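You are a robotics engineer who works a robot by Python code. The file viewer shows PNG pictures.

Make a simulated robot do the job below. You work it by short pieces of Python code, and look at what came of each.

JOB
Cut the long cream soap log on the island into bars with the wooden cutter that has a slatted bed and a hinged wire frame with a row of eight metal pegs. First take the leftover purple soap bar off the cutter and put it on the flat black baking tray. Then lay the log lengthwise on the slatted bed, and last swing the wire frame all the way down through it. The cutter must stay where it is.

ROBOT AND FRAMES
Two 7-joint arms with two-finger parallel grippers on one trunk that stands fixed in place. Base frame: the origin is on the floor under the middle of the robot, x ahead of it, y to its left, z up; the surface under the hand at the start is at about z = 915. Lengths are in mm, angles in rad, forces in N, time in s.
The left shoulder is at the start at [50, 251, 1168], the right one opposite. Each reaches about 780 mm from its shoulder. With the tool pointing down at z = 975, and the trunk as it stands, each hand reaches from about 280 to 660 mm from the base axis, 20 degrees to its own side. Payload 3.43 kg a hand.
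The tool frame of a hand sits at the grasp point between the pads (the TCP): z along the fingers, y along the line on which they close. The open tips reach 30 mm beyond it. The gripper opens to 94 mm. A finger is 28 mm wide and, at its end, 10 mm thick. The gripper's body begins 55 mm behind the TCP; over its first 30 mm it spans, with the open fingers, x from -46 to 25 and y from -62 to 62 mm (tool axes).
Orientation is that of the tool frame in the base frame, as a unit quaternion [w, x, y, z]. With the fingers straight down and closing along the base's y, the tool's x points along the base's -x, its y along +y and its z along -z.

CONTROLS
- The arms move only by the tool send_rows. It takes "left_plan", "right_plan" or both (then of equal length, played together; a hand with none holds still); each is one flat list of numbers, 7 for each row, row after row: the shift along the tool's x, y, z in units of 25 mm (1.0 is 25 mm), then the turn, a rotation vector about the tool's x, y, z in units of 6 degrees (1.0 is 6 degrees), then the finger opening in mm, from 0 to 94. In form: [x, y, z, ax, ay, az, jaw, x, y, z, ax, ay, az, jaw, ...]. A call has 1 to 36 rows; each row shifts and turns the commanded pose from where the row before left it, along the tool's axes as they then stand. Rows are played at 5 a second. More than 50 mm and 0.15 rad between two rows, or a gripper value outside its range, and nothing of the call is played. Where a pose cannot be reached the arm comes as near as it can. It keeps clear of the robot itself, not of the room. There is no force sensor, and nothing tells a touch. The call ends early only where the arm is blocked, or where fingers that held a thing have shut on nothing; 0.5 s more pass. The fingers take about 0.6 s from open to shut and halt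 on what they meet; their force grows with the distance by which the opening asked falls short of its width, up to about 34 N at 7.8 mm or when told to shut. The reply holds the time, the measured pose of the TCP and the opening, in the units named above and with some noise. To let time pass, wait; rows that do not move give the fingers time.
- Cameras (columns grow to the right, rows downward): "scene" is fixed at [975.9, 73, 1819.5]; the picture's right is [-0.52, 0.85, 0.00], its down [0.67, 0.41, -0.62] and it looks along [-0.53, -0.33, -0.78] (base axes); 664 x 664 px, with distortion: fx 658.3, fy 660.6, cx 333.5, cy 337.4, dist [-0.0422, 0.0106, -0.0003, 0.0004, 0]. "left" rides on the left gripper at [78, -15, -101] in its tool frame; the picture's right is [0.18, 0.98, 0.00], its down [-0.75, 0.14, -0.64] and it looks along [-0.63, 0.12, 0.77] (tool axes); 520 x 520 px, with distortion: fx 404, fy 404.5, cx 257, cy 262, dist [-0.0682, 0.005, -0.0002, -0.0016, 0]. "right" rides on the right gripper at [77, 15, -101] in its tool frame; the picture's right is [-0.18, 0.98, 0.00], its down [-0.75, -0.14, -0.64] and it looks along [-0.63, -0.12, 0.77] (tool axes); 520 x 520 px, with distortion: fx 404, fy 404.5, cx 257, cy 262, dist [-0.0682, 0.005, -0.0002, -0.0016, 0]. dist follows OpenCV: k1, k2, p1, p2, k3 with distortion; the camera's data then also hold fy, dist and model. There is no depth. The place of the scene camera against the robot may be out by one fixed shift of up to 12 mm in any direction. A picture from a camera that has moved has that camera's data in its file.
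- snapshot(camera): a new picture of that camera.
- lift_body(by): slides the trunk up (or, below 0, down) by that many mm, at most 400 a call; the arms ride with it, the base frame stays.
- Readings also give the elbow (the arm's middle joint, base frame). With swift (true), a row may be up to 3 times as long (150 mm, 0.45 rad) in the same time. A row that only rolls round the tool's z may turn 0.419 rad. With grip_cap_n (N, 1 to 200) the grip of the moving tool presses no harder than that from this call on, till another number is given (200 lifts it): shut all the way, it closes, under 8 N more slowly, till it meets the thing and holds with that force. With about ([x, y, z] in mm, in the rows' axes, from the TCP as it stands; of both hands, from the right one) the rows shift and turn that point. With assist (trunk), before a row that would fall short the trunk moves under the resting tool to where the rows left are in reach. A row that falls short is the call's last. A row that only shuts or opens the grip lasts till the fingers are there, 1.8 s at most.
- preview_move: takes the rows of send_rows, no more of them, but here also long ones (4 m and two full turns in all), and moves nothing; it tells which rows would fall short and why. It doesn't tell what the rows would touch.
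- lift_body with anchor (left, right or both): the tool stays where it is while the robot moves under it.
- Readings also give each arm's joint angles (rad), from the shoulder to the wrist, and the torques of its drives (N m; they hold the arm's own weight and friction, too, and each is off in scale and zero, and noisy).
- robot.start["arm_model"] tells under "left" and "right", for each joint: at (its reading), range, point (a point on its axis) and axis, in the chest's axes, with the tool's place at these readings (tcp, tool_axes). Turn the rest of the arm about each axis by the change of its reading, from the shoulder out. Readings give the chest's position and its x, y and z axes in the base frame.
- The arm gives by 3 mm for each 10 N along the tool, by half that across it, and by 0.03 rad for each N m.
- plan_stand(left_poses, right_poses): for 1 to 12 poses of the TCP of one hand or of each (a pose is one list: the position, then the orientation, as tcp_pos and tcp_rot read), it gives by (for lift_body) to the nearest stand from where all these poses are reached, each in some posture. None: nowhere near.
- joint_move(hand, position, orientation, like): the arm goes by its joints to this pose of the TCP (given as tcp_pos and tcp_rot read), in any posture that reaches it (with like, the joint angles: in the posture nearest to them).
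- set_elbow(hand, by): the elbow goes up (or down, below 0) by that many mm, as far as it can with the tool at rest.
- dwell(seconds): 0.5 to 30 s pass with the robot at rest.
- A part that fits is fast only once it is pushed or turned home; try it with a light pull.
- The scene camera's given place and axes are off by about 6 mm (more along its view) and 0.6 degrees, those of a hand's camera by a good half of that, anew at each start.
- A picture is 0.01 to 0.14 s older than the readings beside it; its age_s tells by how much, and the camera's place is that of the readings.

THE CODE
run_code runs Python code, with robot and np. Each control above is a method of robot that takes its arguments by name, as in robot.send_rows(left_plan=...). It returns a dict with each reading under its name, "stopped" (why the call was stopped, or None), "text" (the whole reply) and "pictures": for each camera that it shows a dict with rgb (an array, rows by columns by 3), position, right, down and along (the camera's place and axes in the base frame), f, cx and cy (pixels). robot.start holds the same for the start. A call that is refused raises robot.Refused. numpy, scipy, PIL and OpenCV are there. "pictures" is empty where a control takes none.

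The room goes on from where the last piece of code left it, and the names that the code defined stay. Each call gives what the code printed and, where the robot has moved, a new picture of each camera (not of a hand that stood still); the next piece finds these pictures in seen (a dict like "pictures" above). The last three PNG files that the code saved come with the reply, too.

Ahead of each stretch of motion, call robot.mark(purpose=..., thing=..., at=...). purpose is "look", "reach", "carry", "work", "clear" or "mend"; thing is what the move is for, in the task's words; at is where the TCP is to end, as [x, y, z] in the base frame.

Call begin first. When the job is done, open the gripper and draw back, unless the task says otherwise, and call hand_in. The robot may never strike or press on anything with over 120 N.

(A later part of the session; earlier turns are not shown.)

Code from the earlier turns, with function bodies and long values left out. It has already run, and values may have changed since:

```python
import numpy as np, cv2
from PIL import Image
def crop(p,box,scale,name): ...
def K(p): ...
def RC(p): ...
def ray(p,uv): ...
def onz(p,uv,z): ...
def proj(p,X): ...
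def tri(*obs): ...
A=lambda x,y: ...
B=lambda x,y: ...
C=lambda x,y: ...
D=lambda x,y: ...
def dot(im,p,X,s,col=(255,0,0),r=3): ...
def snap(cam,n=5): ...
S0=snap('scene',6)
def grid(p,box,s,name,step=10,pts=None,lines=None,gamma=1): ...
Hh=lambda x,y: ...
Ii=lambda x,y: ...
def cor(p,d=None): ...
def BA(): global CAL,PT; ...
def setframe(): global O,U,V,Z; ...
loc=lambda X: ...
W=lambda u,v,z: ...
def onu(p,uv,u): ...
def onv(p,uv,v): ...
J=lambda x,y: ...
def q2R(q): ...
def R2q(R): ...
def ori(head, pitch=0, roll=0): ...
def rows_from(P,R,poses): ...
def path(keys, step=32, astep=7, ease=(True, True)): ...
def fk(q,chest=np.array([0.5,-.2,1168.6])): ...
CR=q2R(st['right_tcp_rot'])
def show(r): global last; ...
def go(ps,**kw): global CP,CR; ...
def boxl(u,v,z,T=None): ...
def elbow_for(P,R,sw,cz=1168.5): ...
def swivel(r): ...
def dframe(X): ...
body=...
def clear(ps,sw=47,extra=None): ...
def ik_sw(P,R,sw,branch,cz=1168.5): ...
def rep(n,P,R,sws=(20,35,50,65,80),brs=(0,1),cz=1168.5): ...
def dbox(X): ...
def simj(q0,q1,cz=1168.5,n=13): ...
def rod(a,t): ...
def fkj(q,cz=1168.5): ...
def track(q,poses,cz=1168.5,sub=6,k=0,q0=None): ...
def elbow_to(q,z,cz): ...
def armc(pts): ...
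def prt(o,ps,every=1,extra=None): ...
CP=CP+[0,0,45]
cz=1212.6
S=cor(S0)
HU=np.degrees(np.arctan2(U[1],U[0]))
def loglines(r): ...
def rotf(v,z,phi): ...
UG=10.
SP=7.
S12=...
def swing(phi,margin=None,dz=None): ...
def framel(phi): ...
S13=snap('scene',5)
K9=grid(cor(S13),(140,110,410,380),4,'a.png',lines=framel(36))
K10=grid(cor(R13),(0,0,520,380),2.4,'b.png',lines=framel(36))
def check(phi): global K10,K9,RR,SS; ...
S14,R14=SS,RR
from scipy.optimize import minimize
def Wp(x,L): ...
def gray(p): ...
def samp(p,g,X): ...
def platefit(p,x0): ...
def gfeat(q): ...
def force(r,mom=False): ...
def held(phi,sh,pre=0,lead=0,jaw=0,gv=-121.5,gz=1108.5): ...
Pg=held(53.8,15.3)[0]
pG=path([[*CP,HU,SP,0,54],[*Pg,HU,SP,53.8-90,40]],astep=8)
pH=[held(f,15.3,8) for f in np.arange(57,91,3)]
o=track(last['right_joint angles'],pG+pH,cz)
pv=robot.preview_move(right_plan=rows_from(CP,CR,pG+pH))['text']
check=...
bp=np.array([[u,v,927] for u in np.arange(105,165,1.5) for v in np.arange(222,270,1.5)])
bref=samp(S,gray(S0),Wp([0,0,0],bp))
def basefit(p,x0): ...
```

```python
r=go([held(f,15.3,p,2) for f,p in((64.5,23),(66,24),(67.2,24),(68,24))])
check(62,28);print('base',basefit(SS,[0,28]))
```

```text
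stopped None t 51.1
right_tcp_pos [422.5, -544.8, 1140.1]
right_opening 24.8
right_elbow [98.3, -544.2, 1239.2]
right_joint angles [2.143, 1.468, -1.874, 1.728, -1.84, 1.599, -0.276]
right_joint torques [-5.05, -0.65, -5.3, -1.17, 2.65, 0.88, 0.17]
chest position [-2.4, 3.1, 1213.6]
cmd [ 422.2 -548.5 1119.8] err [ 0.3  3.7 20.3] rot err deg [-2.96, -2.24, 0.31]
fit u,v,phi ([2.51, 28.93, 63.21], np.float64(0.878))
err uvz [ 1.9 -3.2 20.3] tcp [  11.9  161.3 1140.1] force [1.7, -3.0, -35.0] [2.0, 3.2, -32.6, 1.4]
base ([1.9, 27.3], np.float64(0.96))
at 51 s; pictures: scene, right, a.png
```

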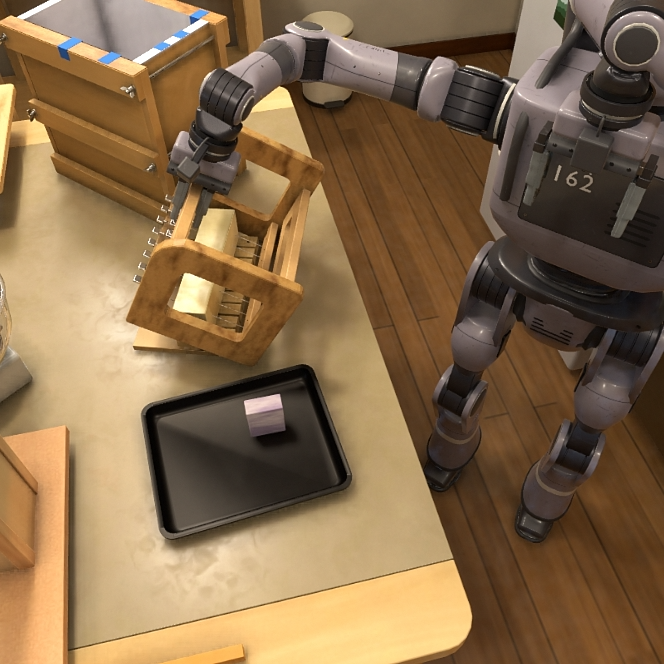

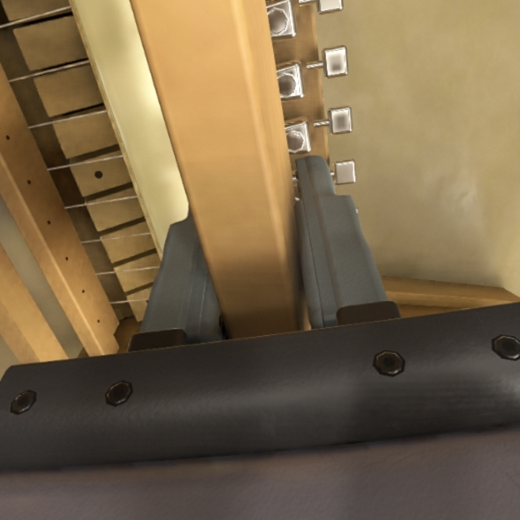

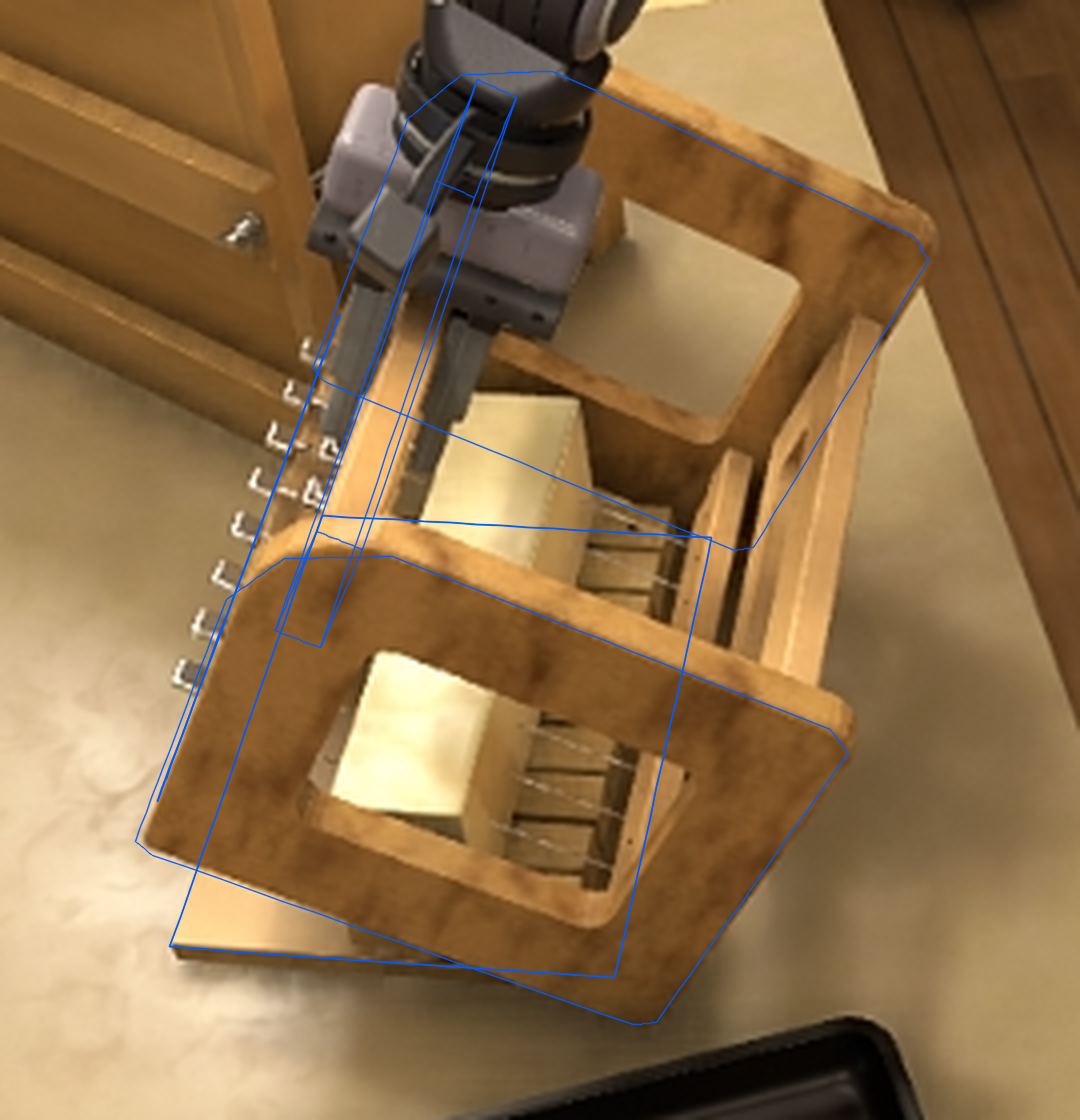

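```python
def cut(f): return held(f,np.interp(f,[63,80],[29,27]),np.interp(f,[63,72,84],[21,21,19]),np.interp(f,[63,84],[6.8,3]),gv=-109)
print(loc(cut(63.2)[0]),loc(CP))
pH=[cut(f) for f in(64.5,66.5,68.5,70.5,72.5,74.5,76.5,78.5,80.5,82)]
pv=robot.preview_move(right_plan=rows_from(CP,CR,pH+[cut(86),cut(90),cut(92)]))['text'];print(pv)
if pv=='every row is in reach':
    r=go(pH);check(82,28);print('base',basefit(SS,[0,28]))
```

```text
[  10.   165.1 1120. ] [  10.   164.5 1119.8]
every row is in reach
stopped None t 53.5
right_tcp_pos [453.9, -606.1, 1093.7]
right_opening 22.0
right_elbow [142.2, -530.1, 1252.5]
right_joint angles [2.065, 1.297, -2.012, 1.157, -1.482, 1.473, -0.628]
right_joint torques [-2.03, -2.53, -1.9, 2.25, 2.33, 1.77, 0.03]
chest position [0.0, 1.2, 1213.9]
cmd [ 450.1 -605.  1079.2] err [ 3.8 -1.1 14.5] rot err deg [-1.64, -1.85, 0.02]
fit u,v,phi ([3.13, 28.09, 83.18], np.float64(0.848))
err uvz [ 2.9  2.6 14.5] tcp [  12.9  230.1 1093.7] force [1.1, -12.9, -26.3] [1.3, -8.9, -25.8, 0.8]
base ([-12.4, 48.0], np.float64(0.541))
at 54 s; pictures: scene, right, a.png
```

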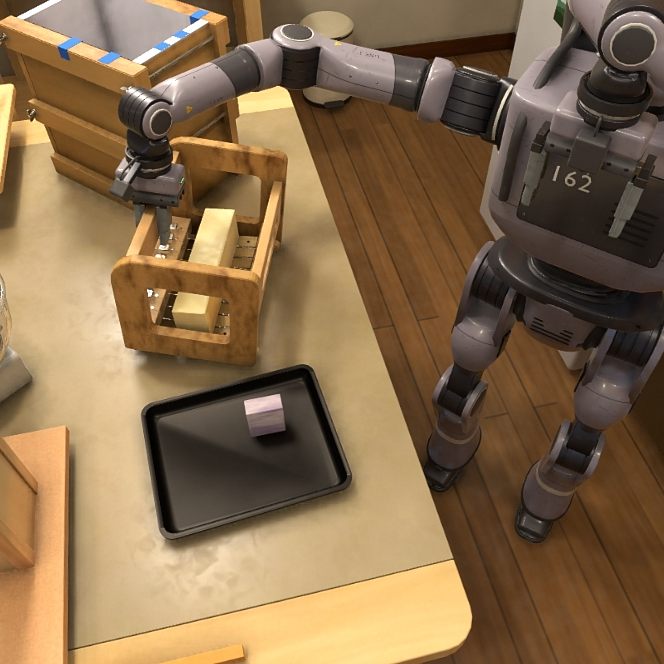

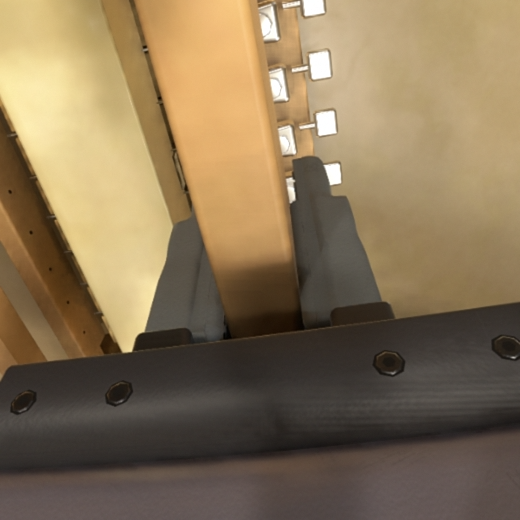

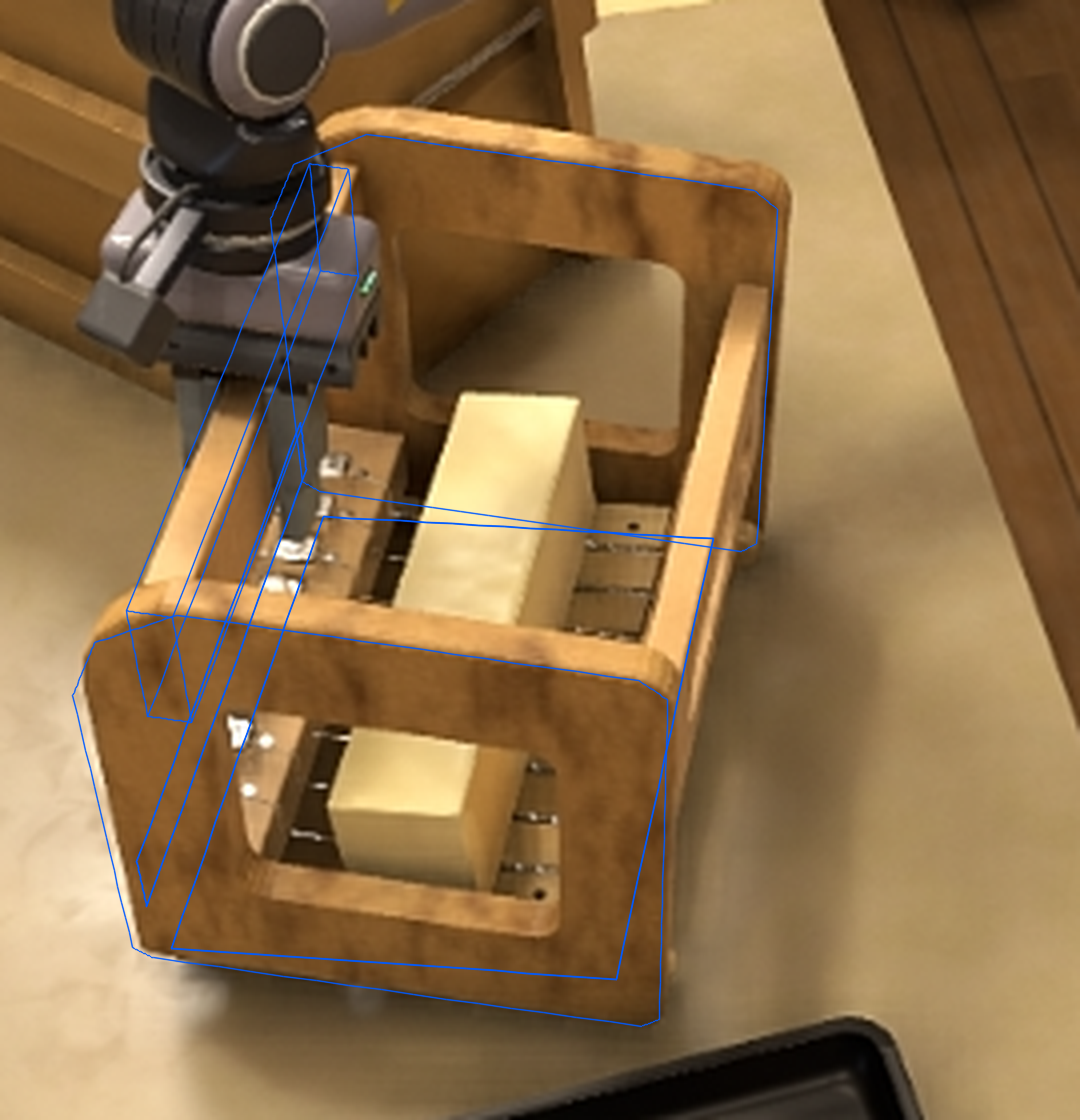

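```python
robot.mark(purpose='work',thing='hinged wire frame',at=[float(a) for a in held(90,27,gv=-109)[0]])
r=go([held(f,s,p,l,gv=-109) for f,s,p,l in((83.5,27,18,2.7),(85.5,27,17,2.2),(87.5,27.3,16,1.8),(89.3,27.6,15,1.4),(90.5,28,15,1))])
check(90,28)
K10=grid(cor(RR),(0,0,330,380),3,'b.png',gamma=.8)
```

```text
stopped None t 54.8
right_tcp_pos [459.7, -621.6, 1070.8]
right_opening 22.5
right_elbow [175.0, -516.9, 1252.8]
right_joint angles [1.918, 1.171, -2.005, 0.84, -1.295, 1.491, -0.824]
right_joint torques [1.97, -1.23, -0.48, -0.96, -0.63, -1.15, 0.11]
chest position [-1.9, 4.3, 1213.9]
cmd [ 461.1 -627.3 1057.9] err [-1.4  5.7 12.9] rot err deg [-0.97, -1.24, 0.13]
fit u,v,phi ([2.57, 25.87, 90.22], np.float64(0.74))
err uvz [ 1.2 -5.7 12.9] tcp [  11.2  246.6 1070.8] force [2.8, 6.6, -22.3] [2.9, 9.2, -22.4, 0.5]
at 55 s; pictures: scene, right, a.png, b.png
```

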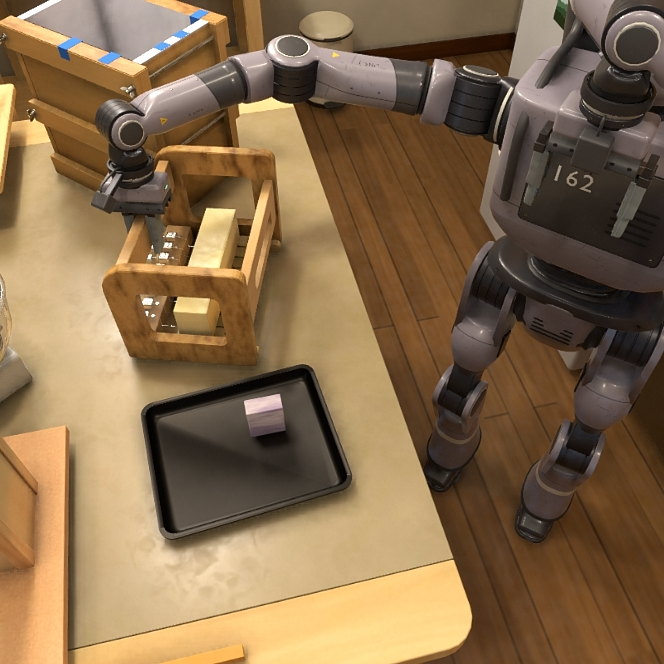

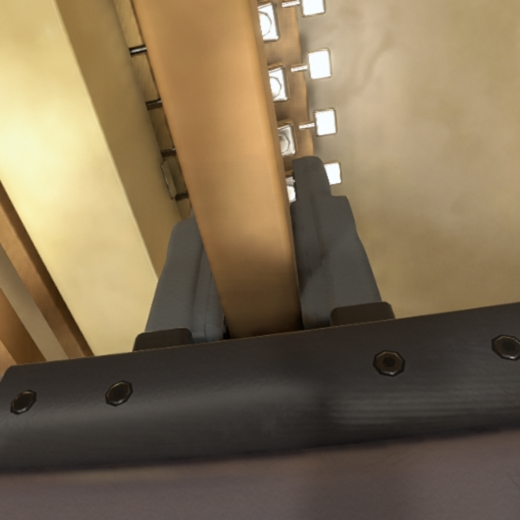

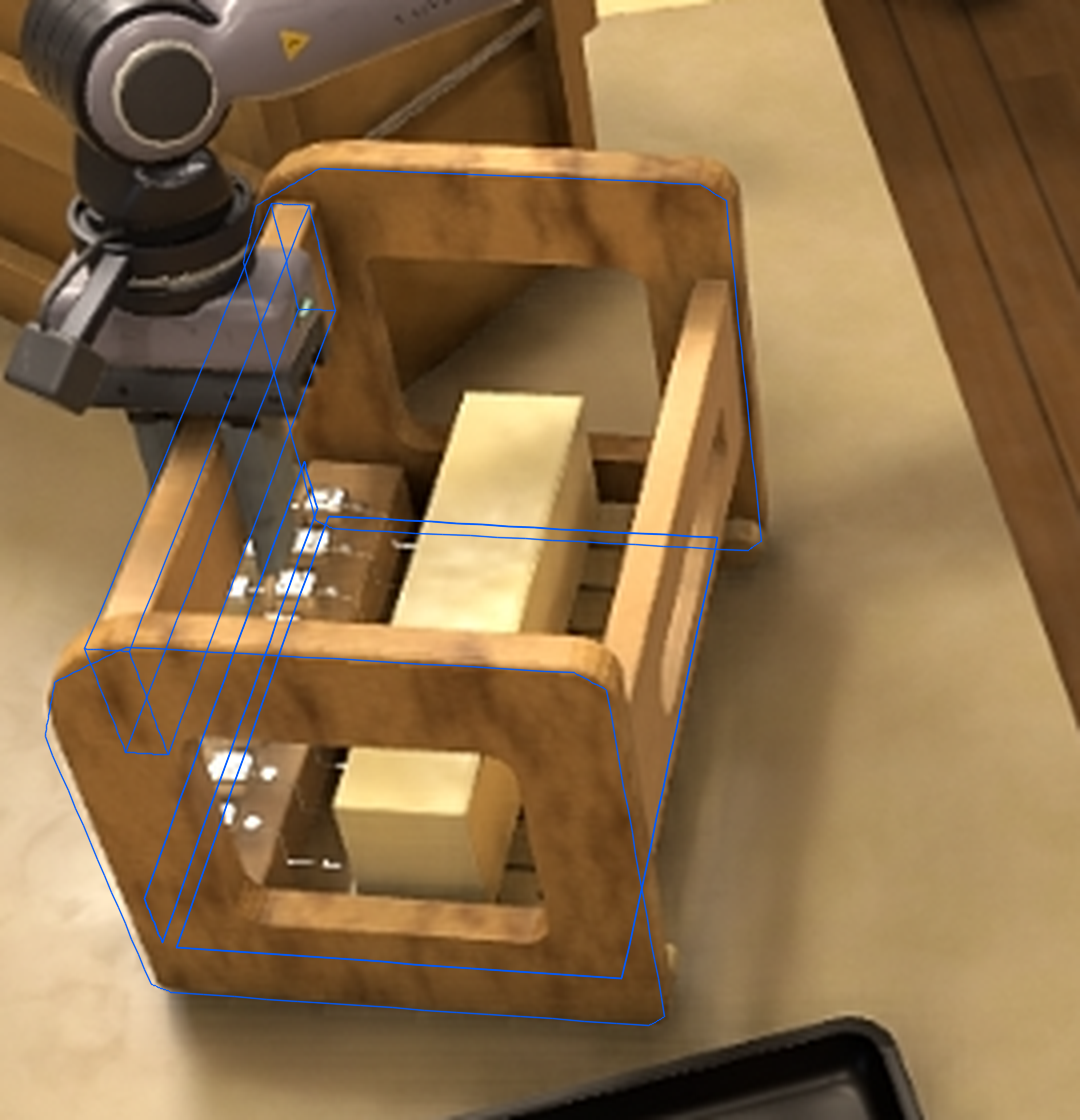

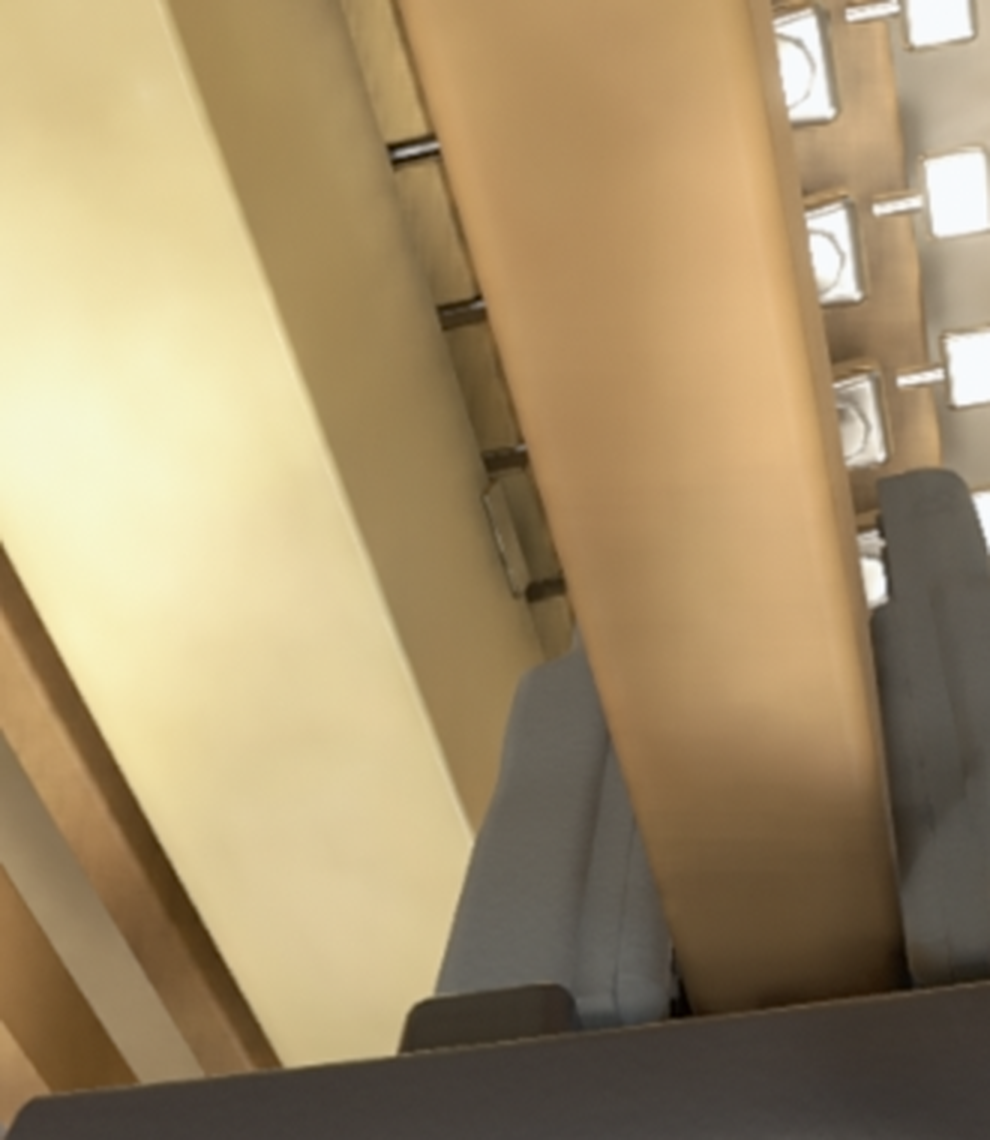

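```python
def logfit(p,x0):
    out=[]
    for us in(np.arange(-132,-112,1.),np.arange(105,132,1.)):
        lp=np.array([[u,v,1016.5] for u in us for v in np.arange(94,162,1.)]);rf=samp(cor(S12),gray(S12),Wp([0,0,0],lp))
        c=cor(p);g=gray(p);f=lambda y:-np.corrcoef(rf,samp(c,g,Wp([y[0],y[1],0],lp)))[0,1]
        s=minimize(f,x0,method='Nelder-Mead',options=dict(initial_simplex=np.array(x0)+np.r_[[[0,0]],np.diag([2.,2])]));out.append((s.x.round(1).tolist(),round(-s.fun,2)))
    return out
print(logfit(SS,[2,26]));S15=SS
l=loc(np.array(last['right_tcp_pos']))
PT_=W(l[0]-2.8,l[1]-28,l[2]-5.5)
robot.mark(purpose='mend',thing='wooden cutter',at=[float(a) for a in PT_])
ps=[(W(l[0]-2.8*max(s,.3),l[1]-28*s,l[2]-d),ori(HU,SP,.3),0) for s,d in((0,8),(.17,6),(.4,5.5),(.65,5.5),(.87,5.5),(1,5.5))]
r=go(ps);check(90,1);print(logfit(SS,[0,1]))
```

```text
[([0.8, 29.4], np.float64(0.96)), ([1.8, 25.3], np.float64(0.8))]
stopped None t 56.3
right_tcp_pos [444.8, -600.1, 1070.3]
right_opening 22.5
right_elbow [145.8, -530.4, 1250.5]
right_joint angles [1.991, 1.285, -1.998, 1.094, -1.374, 1.499, -0.672]
right_joint torques [2.94, -4.52, 1.78, 0.96, 1.48, 1.53, -0.24]
chest position [-0.9, 0.4, 1213.4]
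cmd [ 444.8 -597.7 1065.3] err [ 0.  -2.4  5. ] rot err deg [-0.02, -0.61, -0.12]
fit u,v,phi ([0.2, 0.27, 90.08], np.float64(0.719))
err uvz [-1.   2.1  5. ] tcp [   7.4  220.7 1070.3] force [-1.6, -10.9, -12.3] [-1.7, -11.9, -12.3, -0.2]
[([-1.9, 3.0], np.float64(0.98)), ([-0.6, -0.3], np.float64(0.8))]
at 56 s; pictures: scene, right, left, a.png
```

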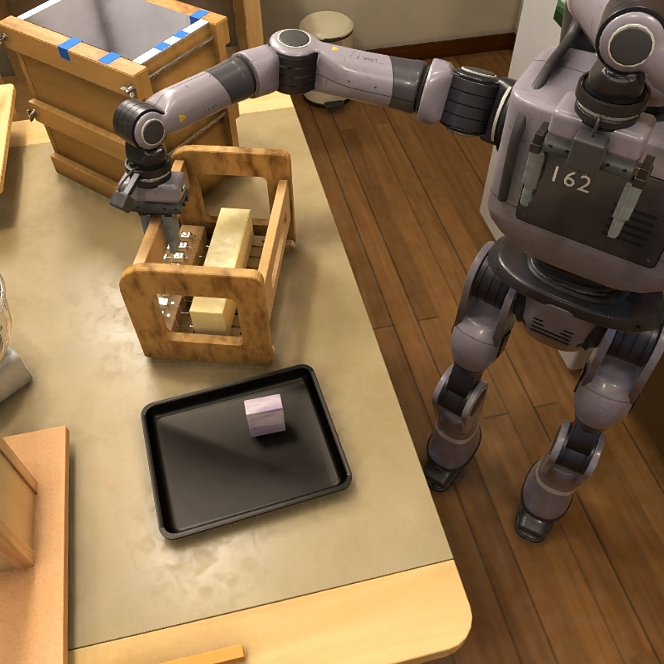

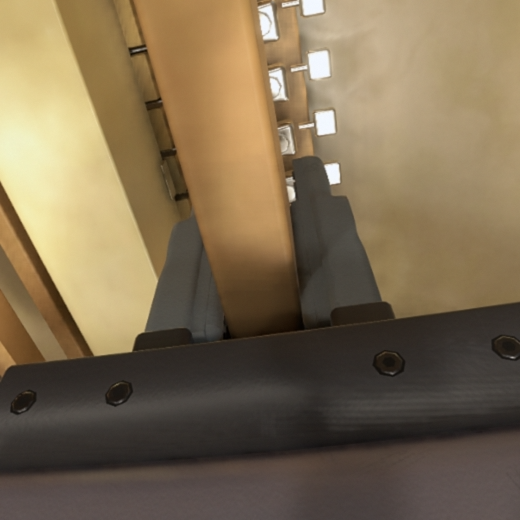

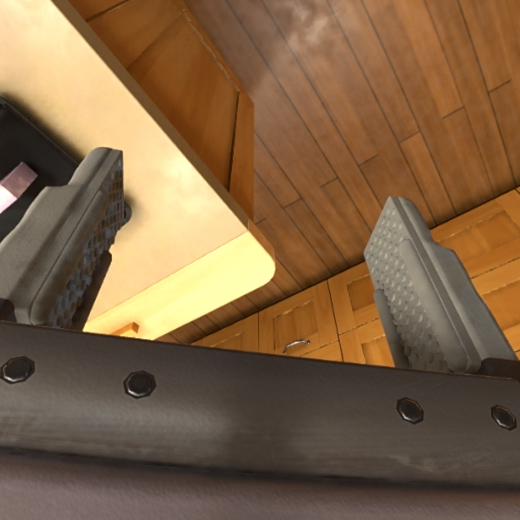

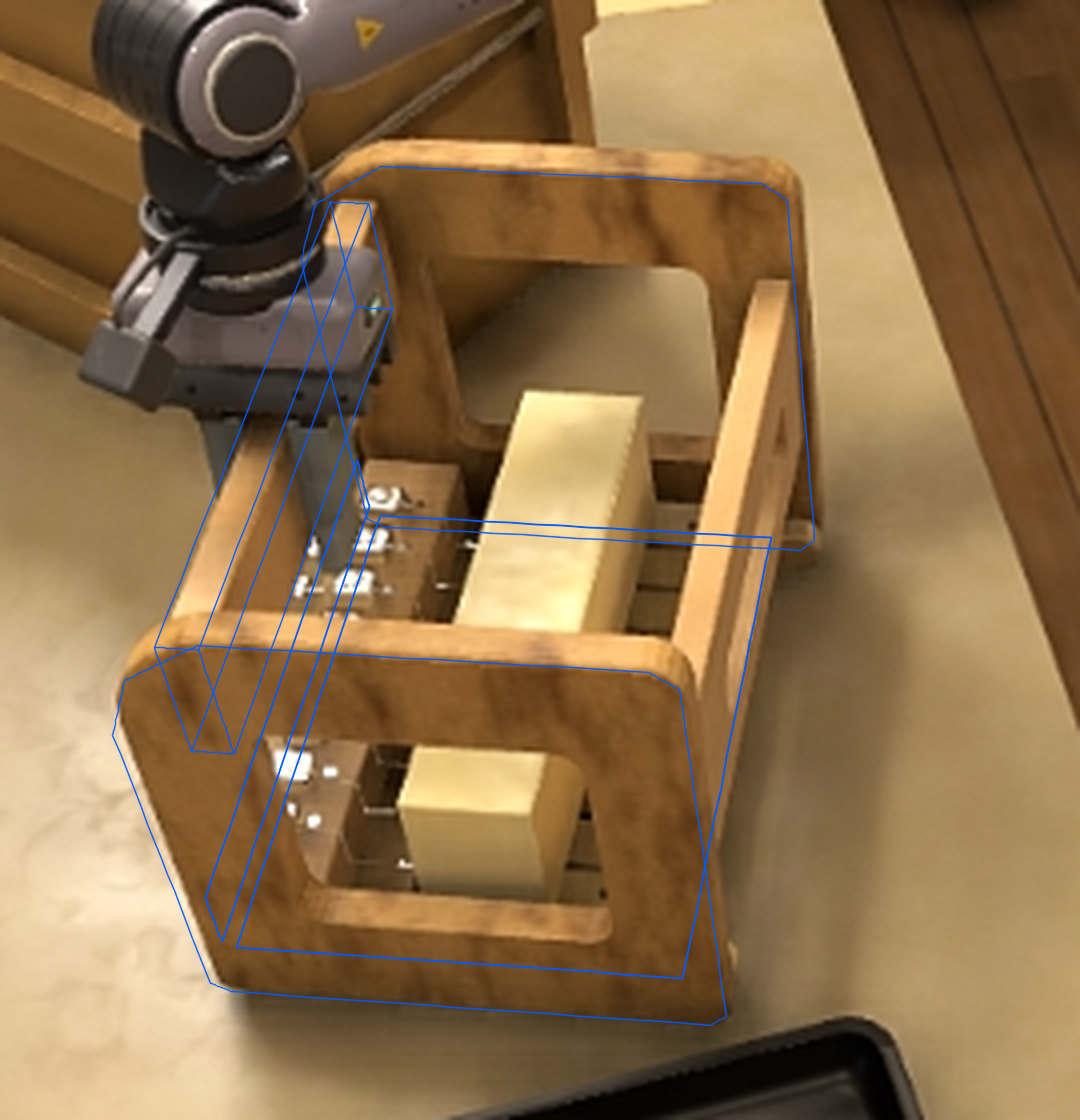

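```python
l=loc(np.array(last['right_tcp_pos']))
p0=[(W(*l),ori(HU,SP),70)]*2
ps=path([[*W(*l),HU,SP,0,70],[*W(l[0],l[1]-1,1150),HU,10,0,85],[*W(l[0]-5,l[1]-25,1240),HU,16,-5,94]],step=34)
pv=robot.preview_move(right_plan=rows_from(CP,CR,p0+ps))['text'];print(pv)
o=track(last['right_joint angles'],ps,cz);print(min(dbox(x) for q,e,pts in o for x in np.linspace(pts[3],pts[5],20)),min(dbox(P+R@b) for P,R,j in ps for b in body))
if pv=='every row is in reach':
    robot.mark(purpose='clear',thing='hinged wire frame',at=[float(a) for a in ps[-1][0]])
    r=go(p0)
    if r['right_opening']>55: r=go(ps)
    check(90,0);print(logfit(SS,[0,1]))
    RR=snap('right',6);RR['cam']='right'
    K10=grid(cor(RR),(0,0,520,380),2.4,'b.png')
    d=np.abs(SS['rgb']-S0['rgb']).mean(2);Image.fromarray(np.clip(d*5,0,255).astype(np.uint8)).resize((1000,1000)).save('c.png')
```

```text
every row is in reach
131.13697504675991 106.27779340841276
stopped None t 57.4
right_tcp_pos [443.0, -599.9, 1070.3]
right_opening 70.5
right_elbow [145.5, -531.9, 1248.8]
right_joint angles [1.993, 1.286, -2.0, 1.105, -1.384, 1.508, -0.661]
right_joint torques [8.3, -5.83, 5.63, -0.96, 0.22, -0.2, -0.01]
chest position [-0.8, 0.1, 1213.4]
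cmd [ 444.8 -600.1 1070.3] err [-1.8  0.2  0. ] rot err deg [-0.02, 0.17, -0.12]
stopped None t 59.4
right_tcp_pos [429.3, -580.5, 1240.1]
right_opening 92.1
right_elbow [130.1, -529.9, 1282.7]
right_joint angles [2.356, 1.271, -1.878, 1.145, -1.464, 1.798, -0.593]
right_joint torques [7.49, -8.99, 5.35, -0.39, 0.23, -0.38, -0.03]
chest position [-0.7, 0.3, 1213.2]
cmd [ 429.2 -579.9 1240. ] err [ 0.1 -0.6  0.1] rot err deg [0.09, 0.41, -0.11]
fit u,v,phi ([0.16, 0.23, 90.14], np.float64(0.716))
err uvz [-0.2  0.6  0.1] tcp [   2.2  196.3 1240.1] force [-0.2, -0.3, -0.4] [-0.2, -0.4, -0.5, -0.0]
[([-2.5, -0.4], np.float64(1.0)), ([-2.9, -0.4], np.float64(0.86))]
at 59 s; pictures: scene, right, a.png, b.png, c.png
```

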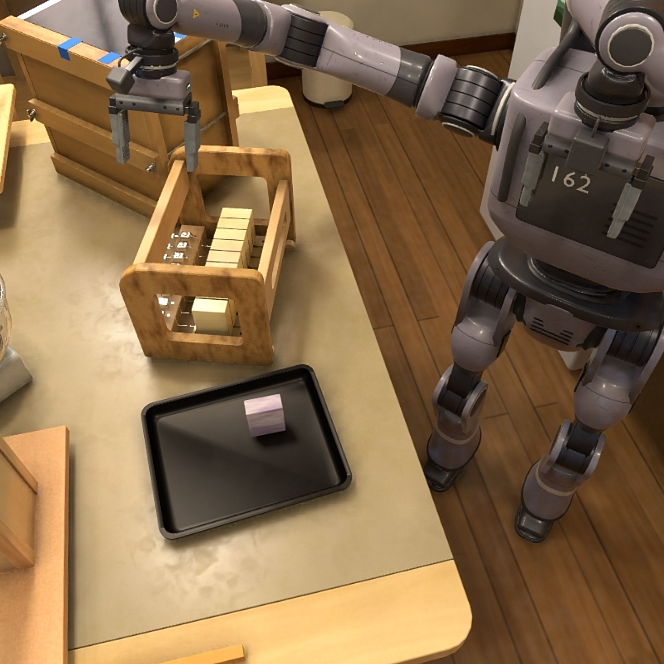

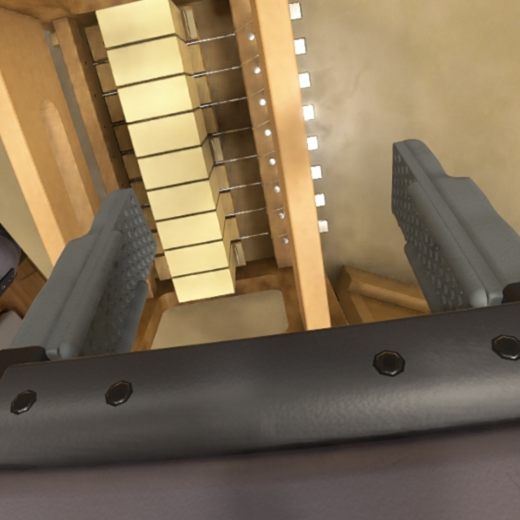

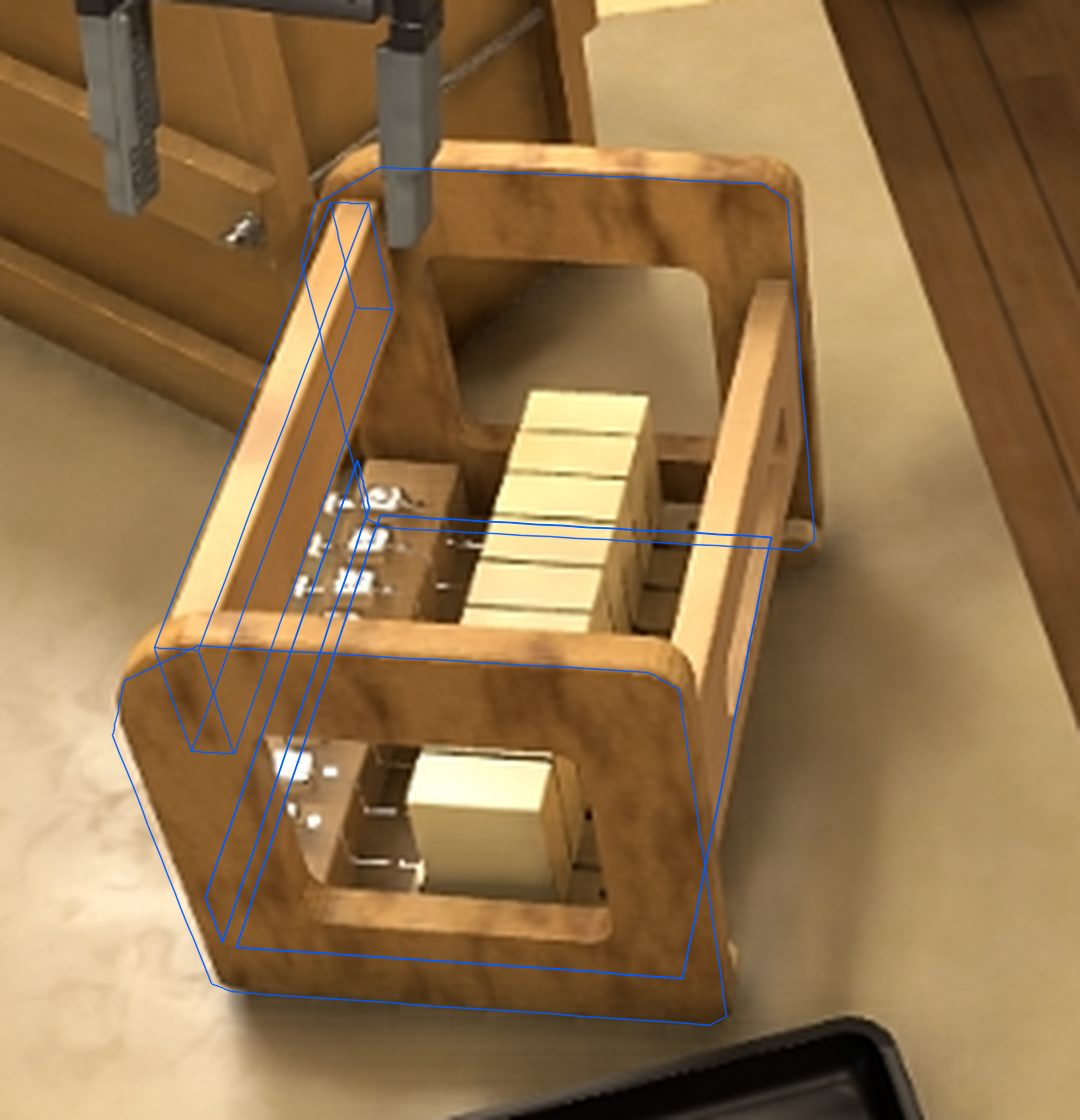

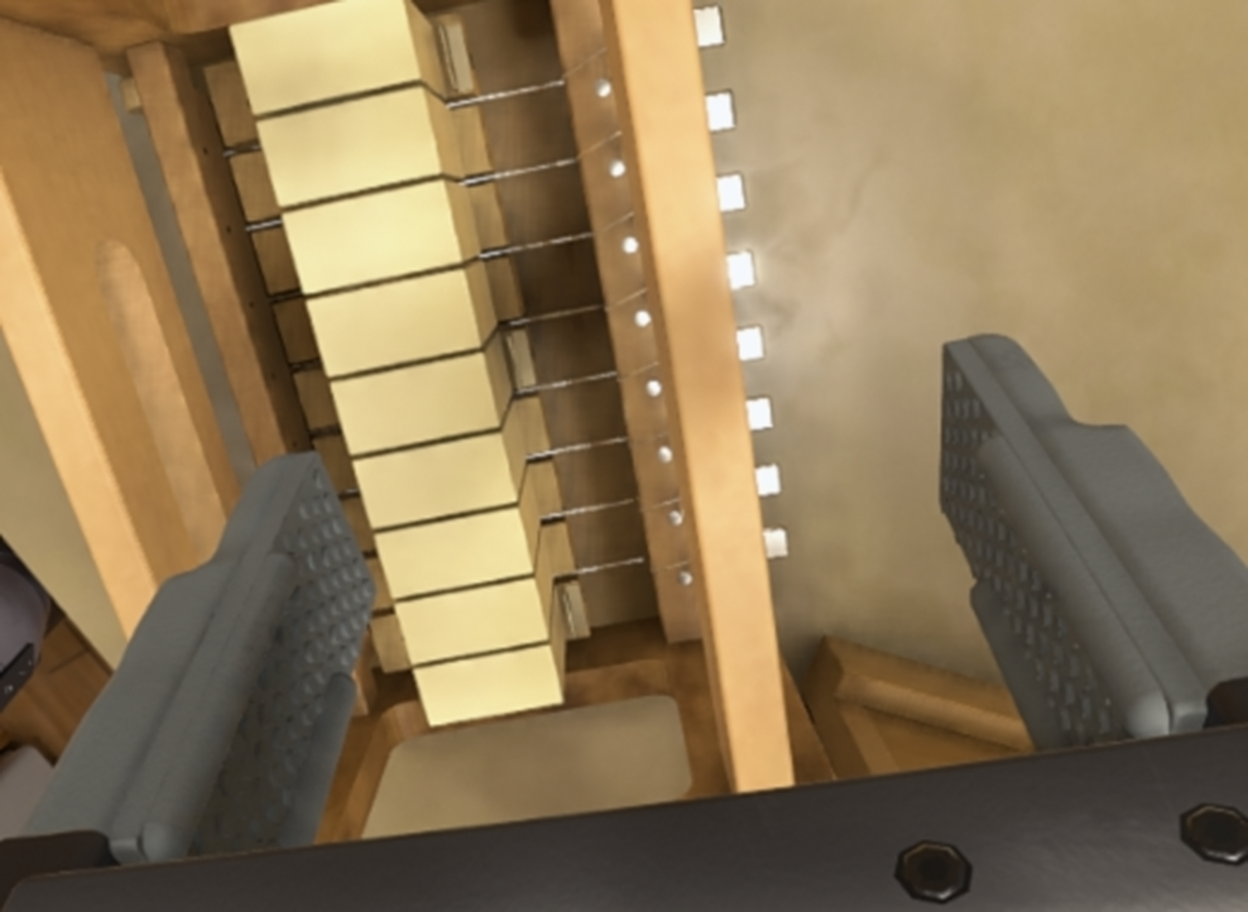

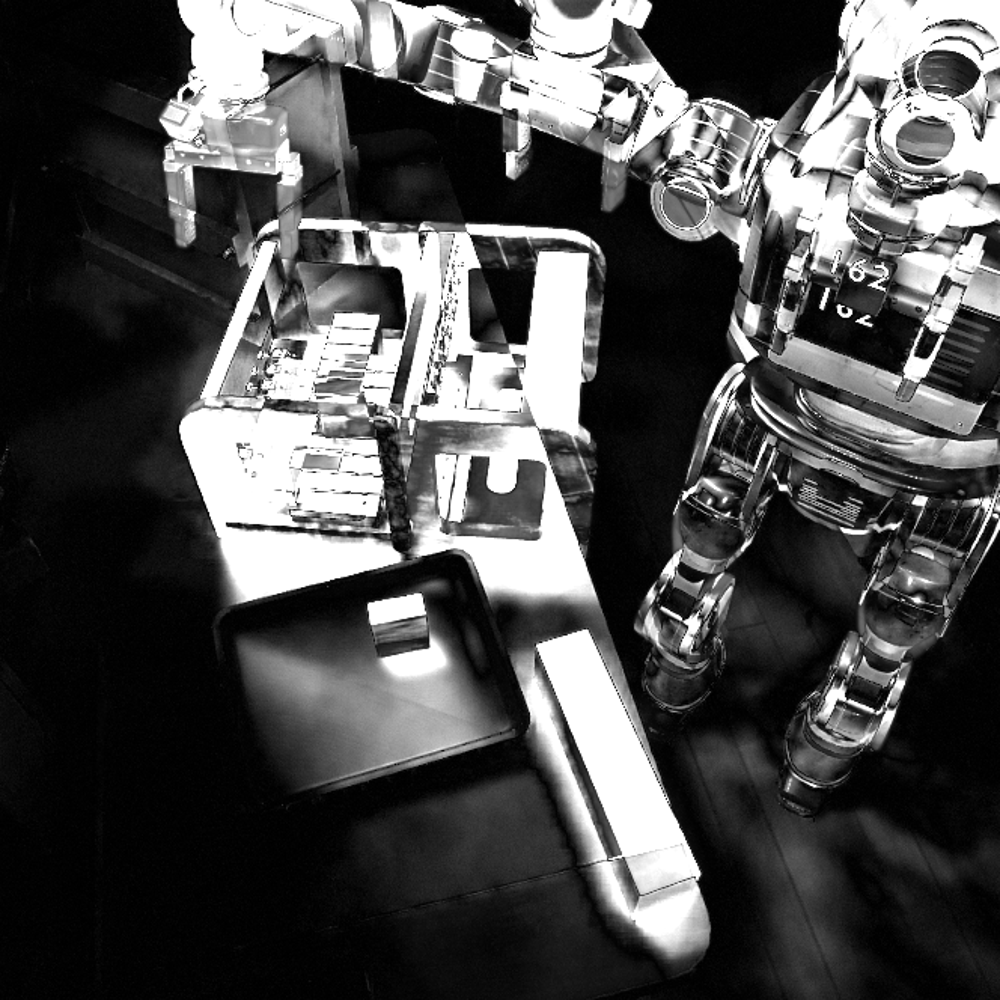

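Request:
hand_in()

```text
Handed in.
```

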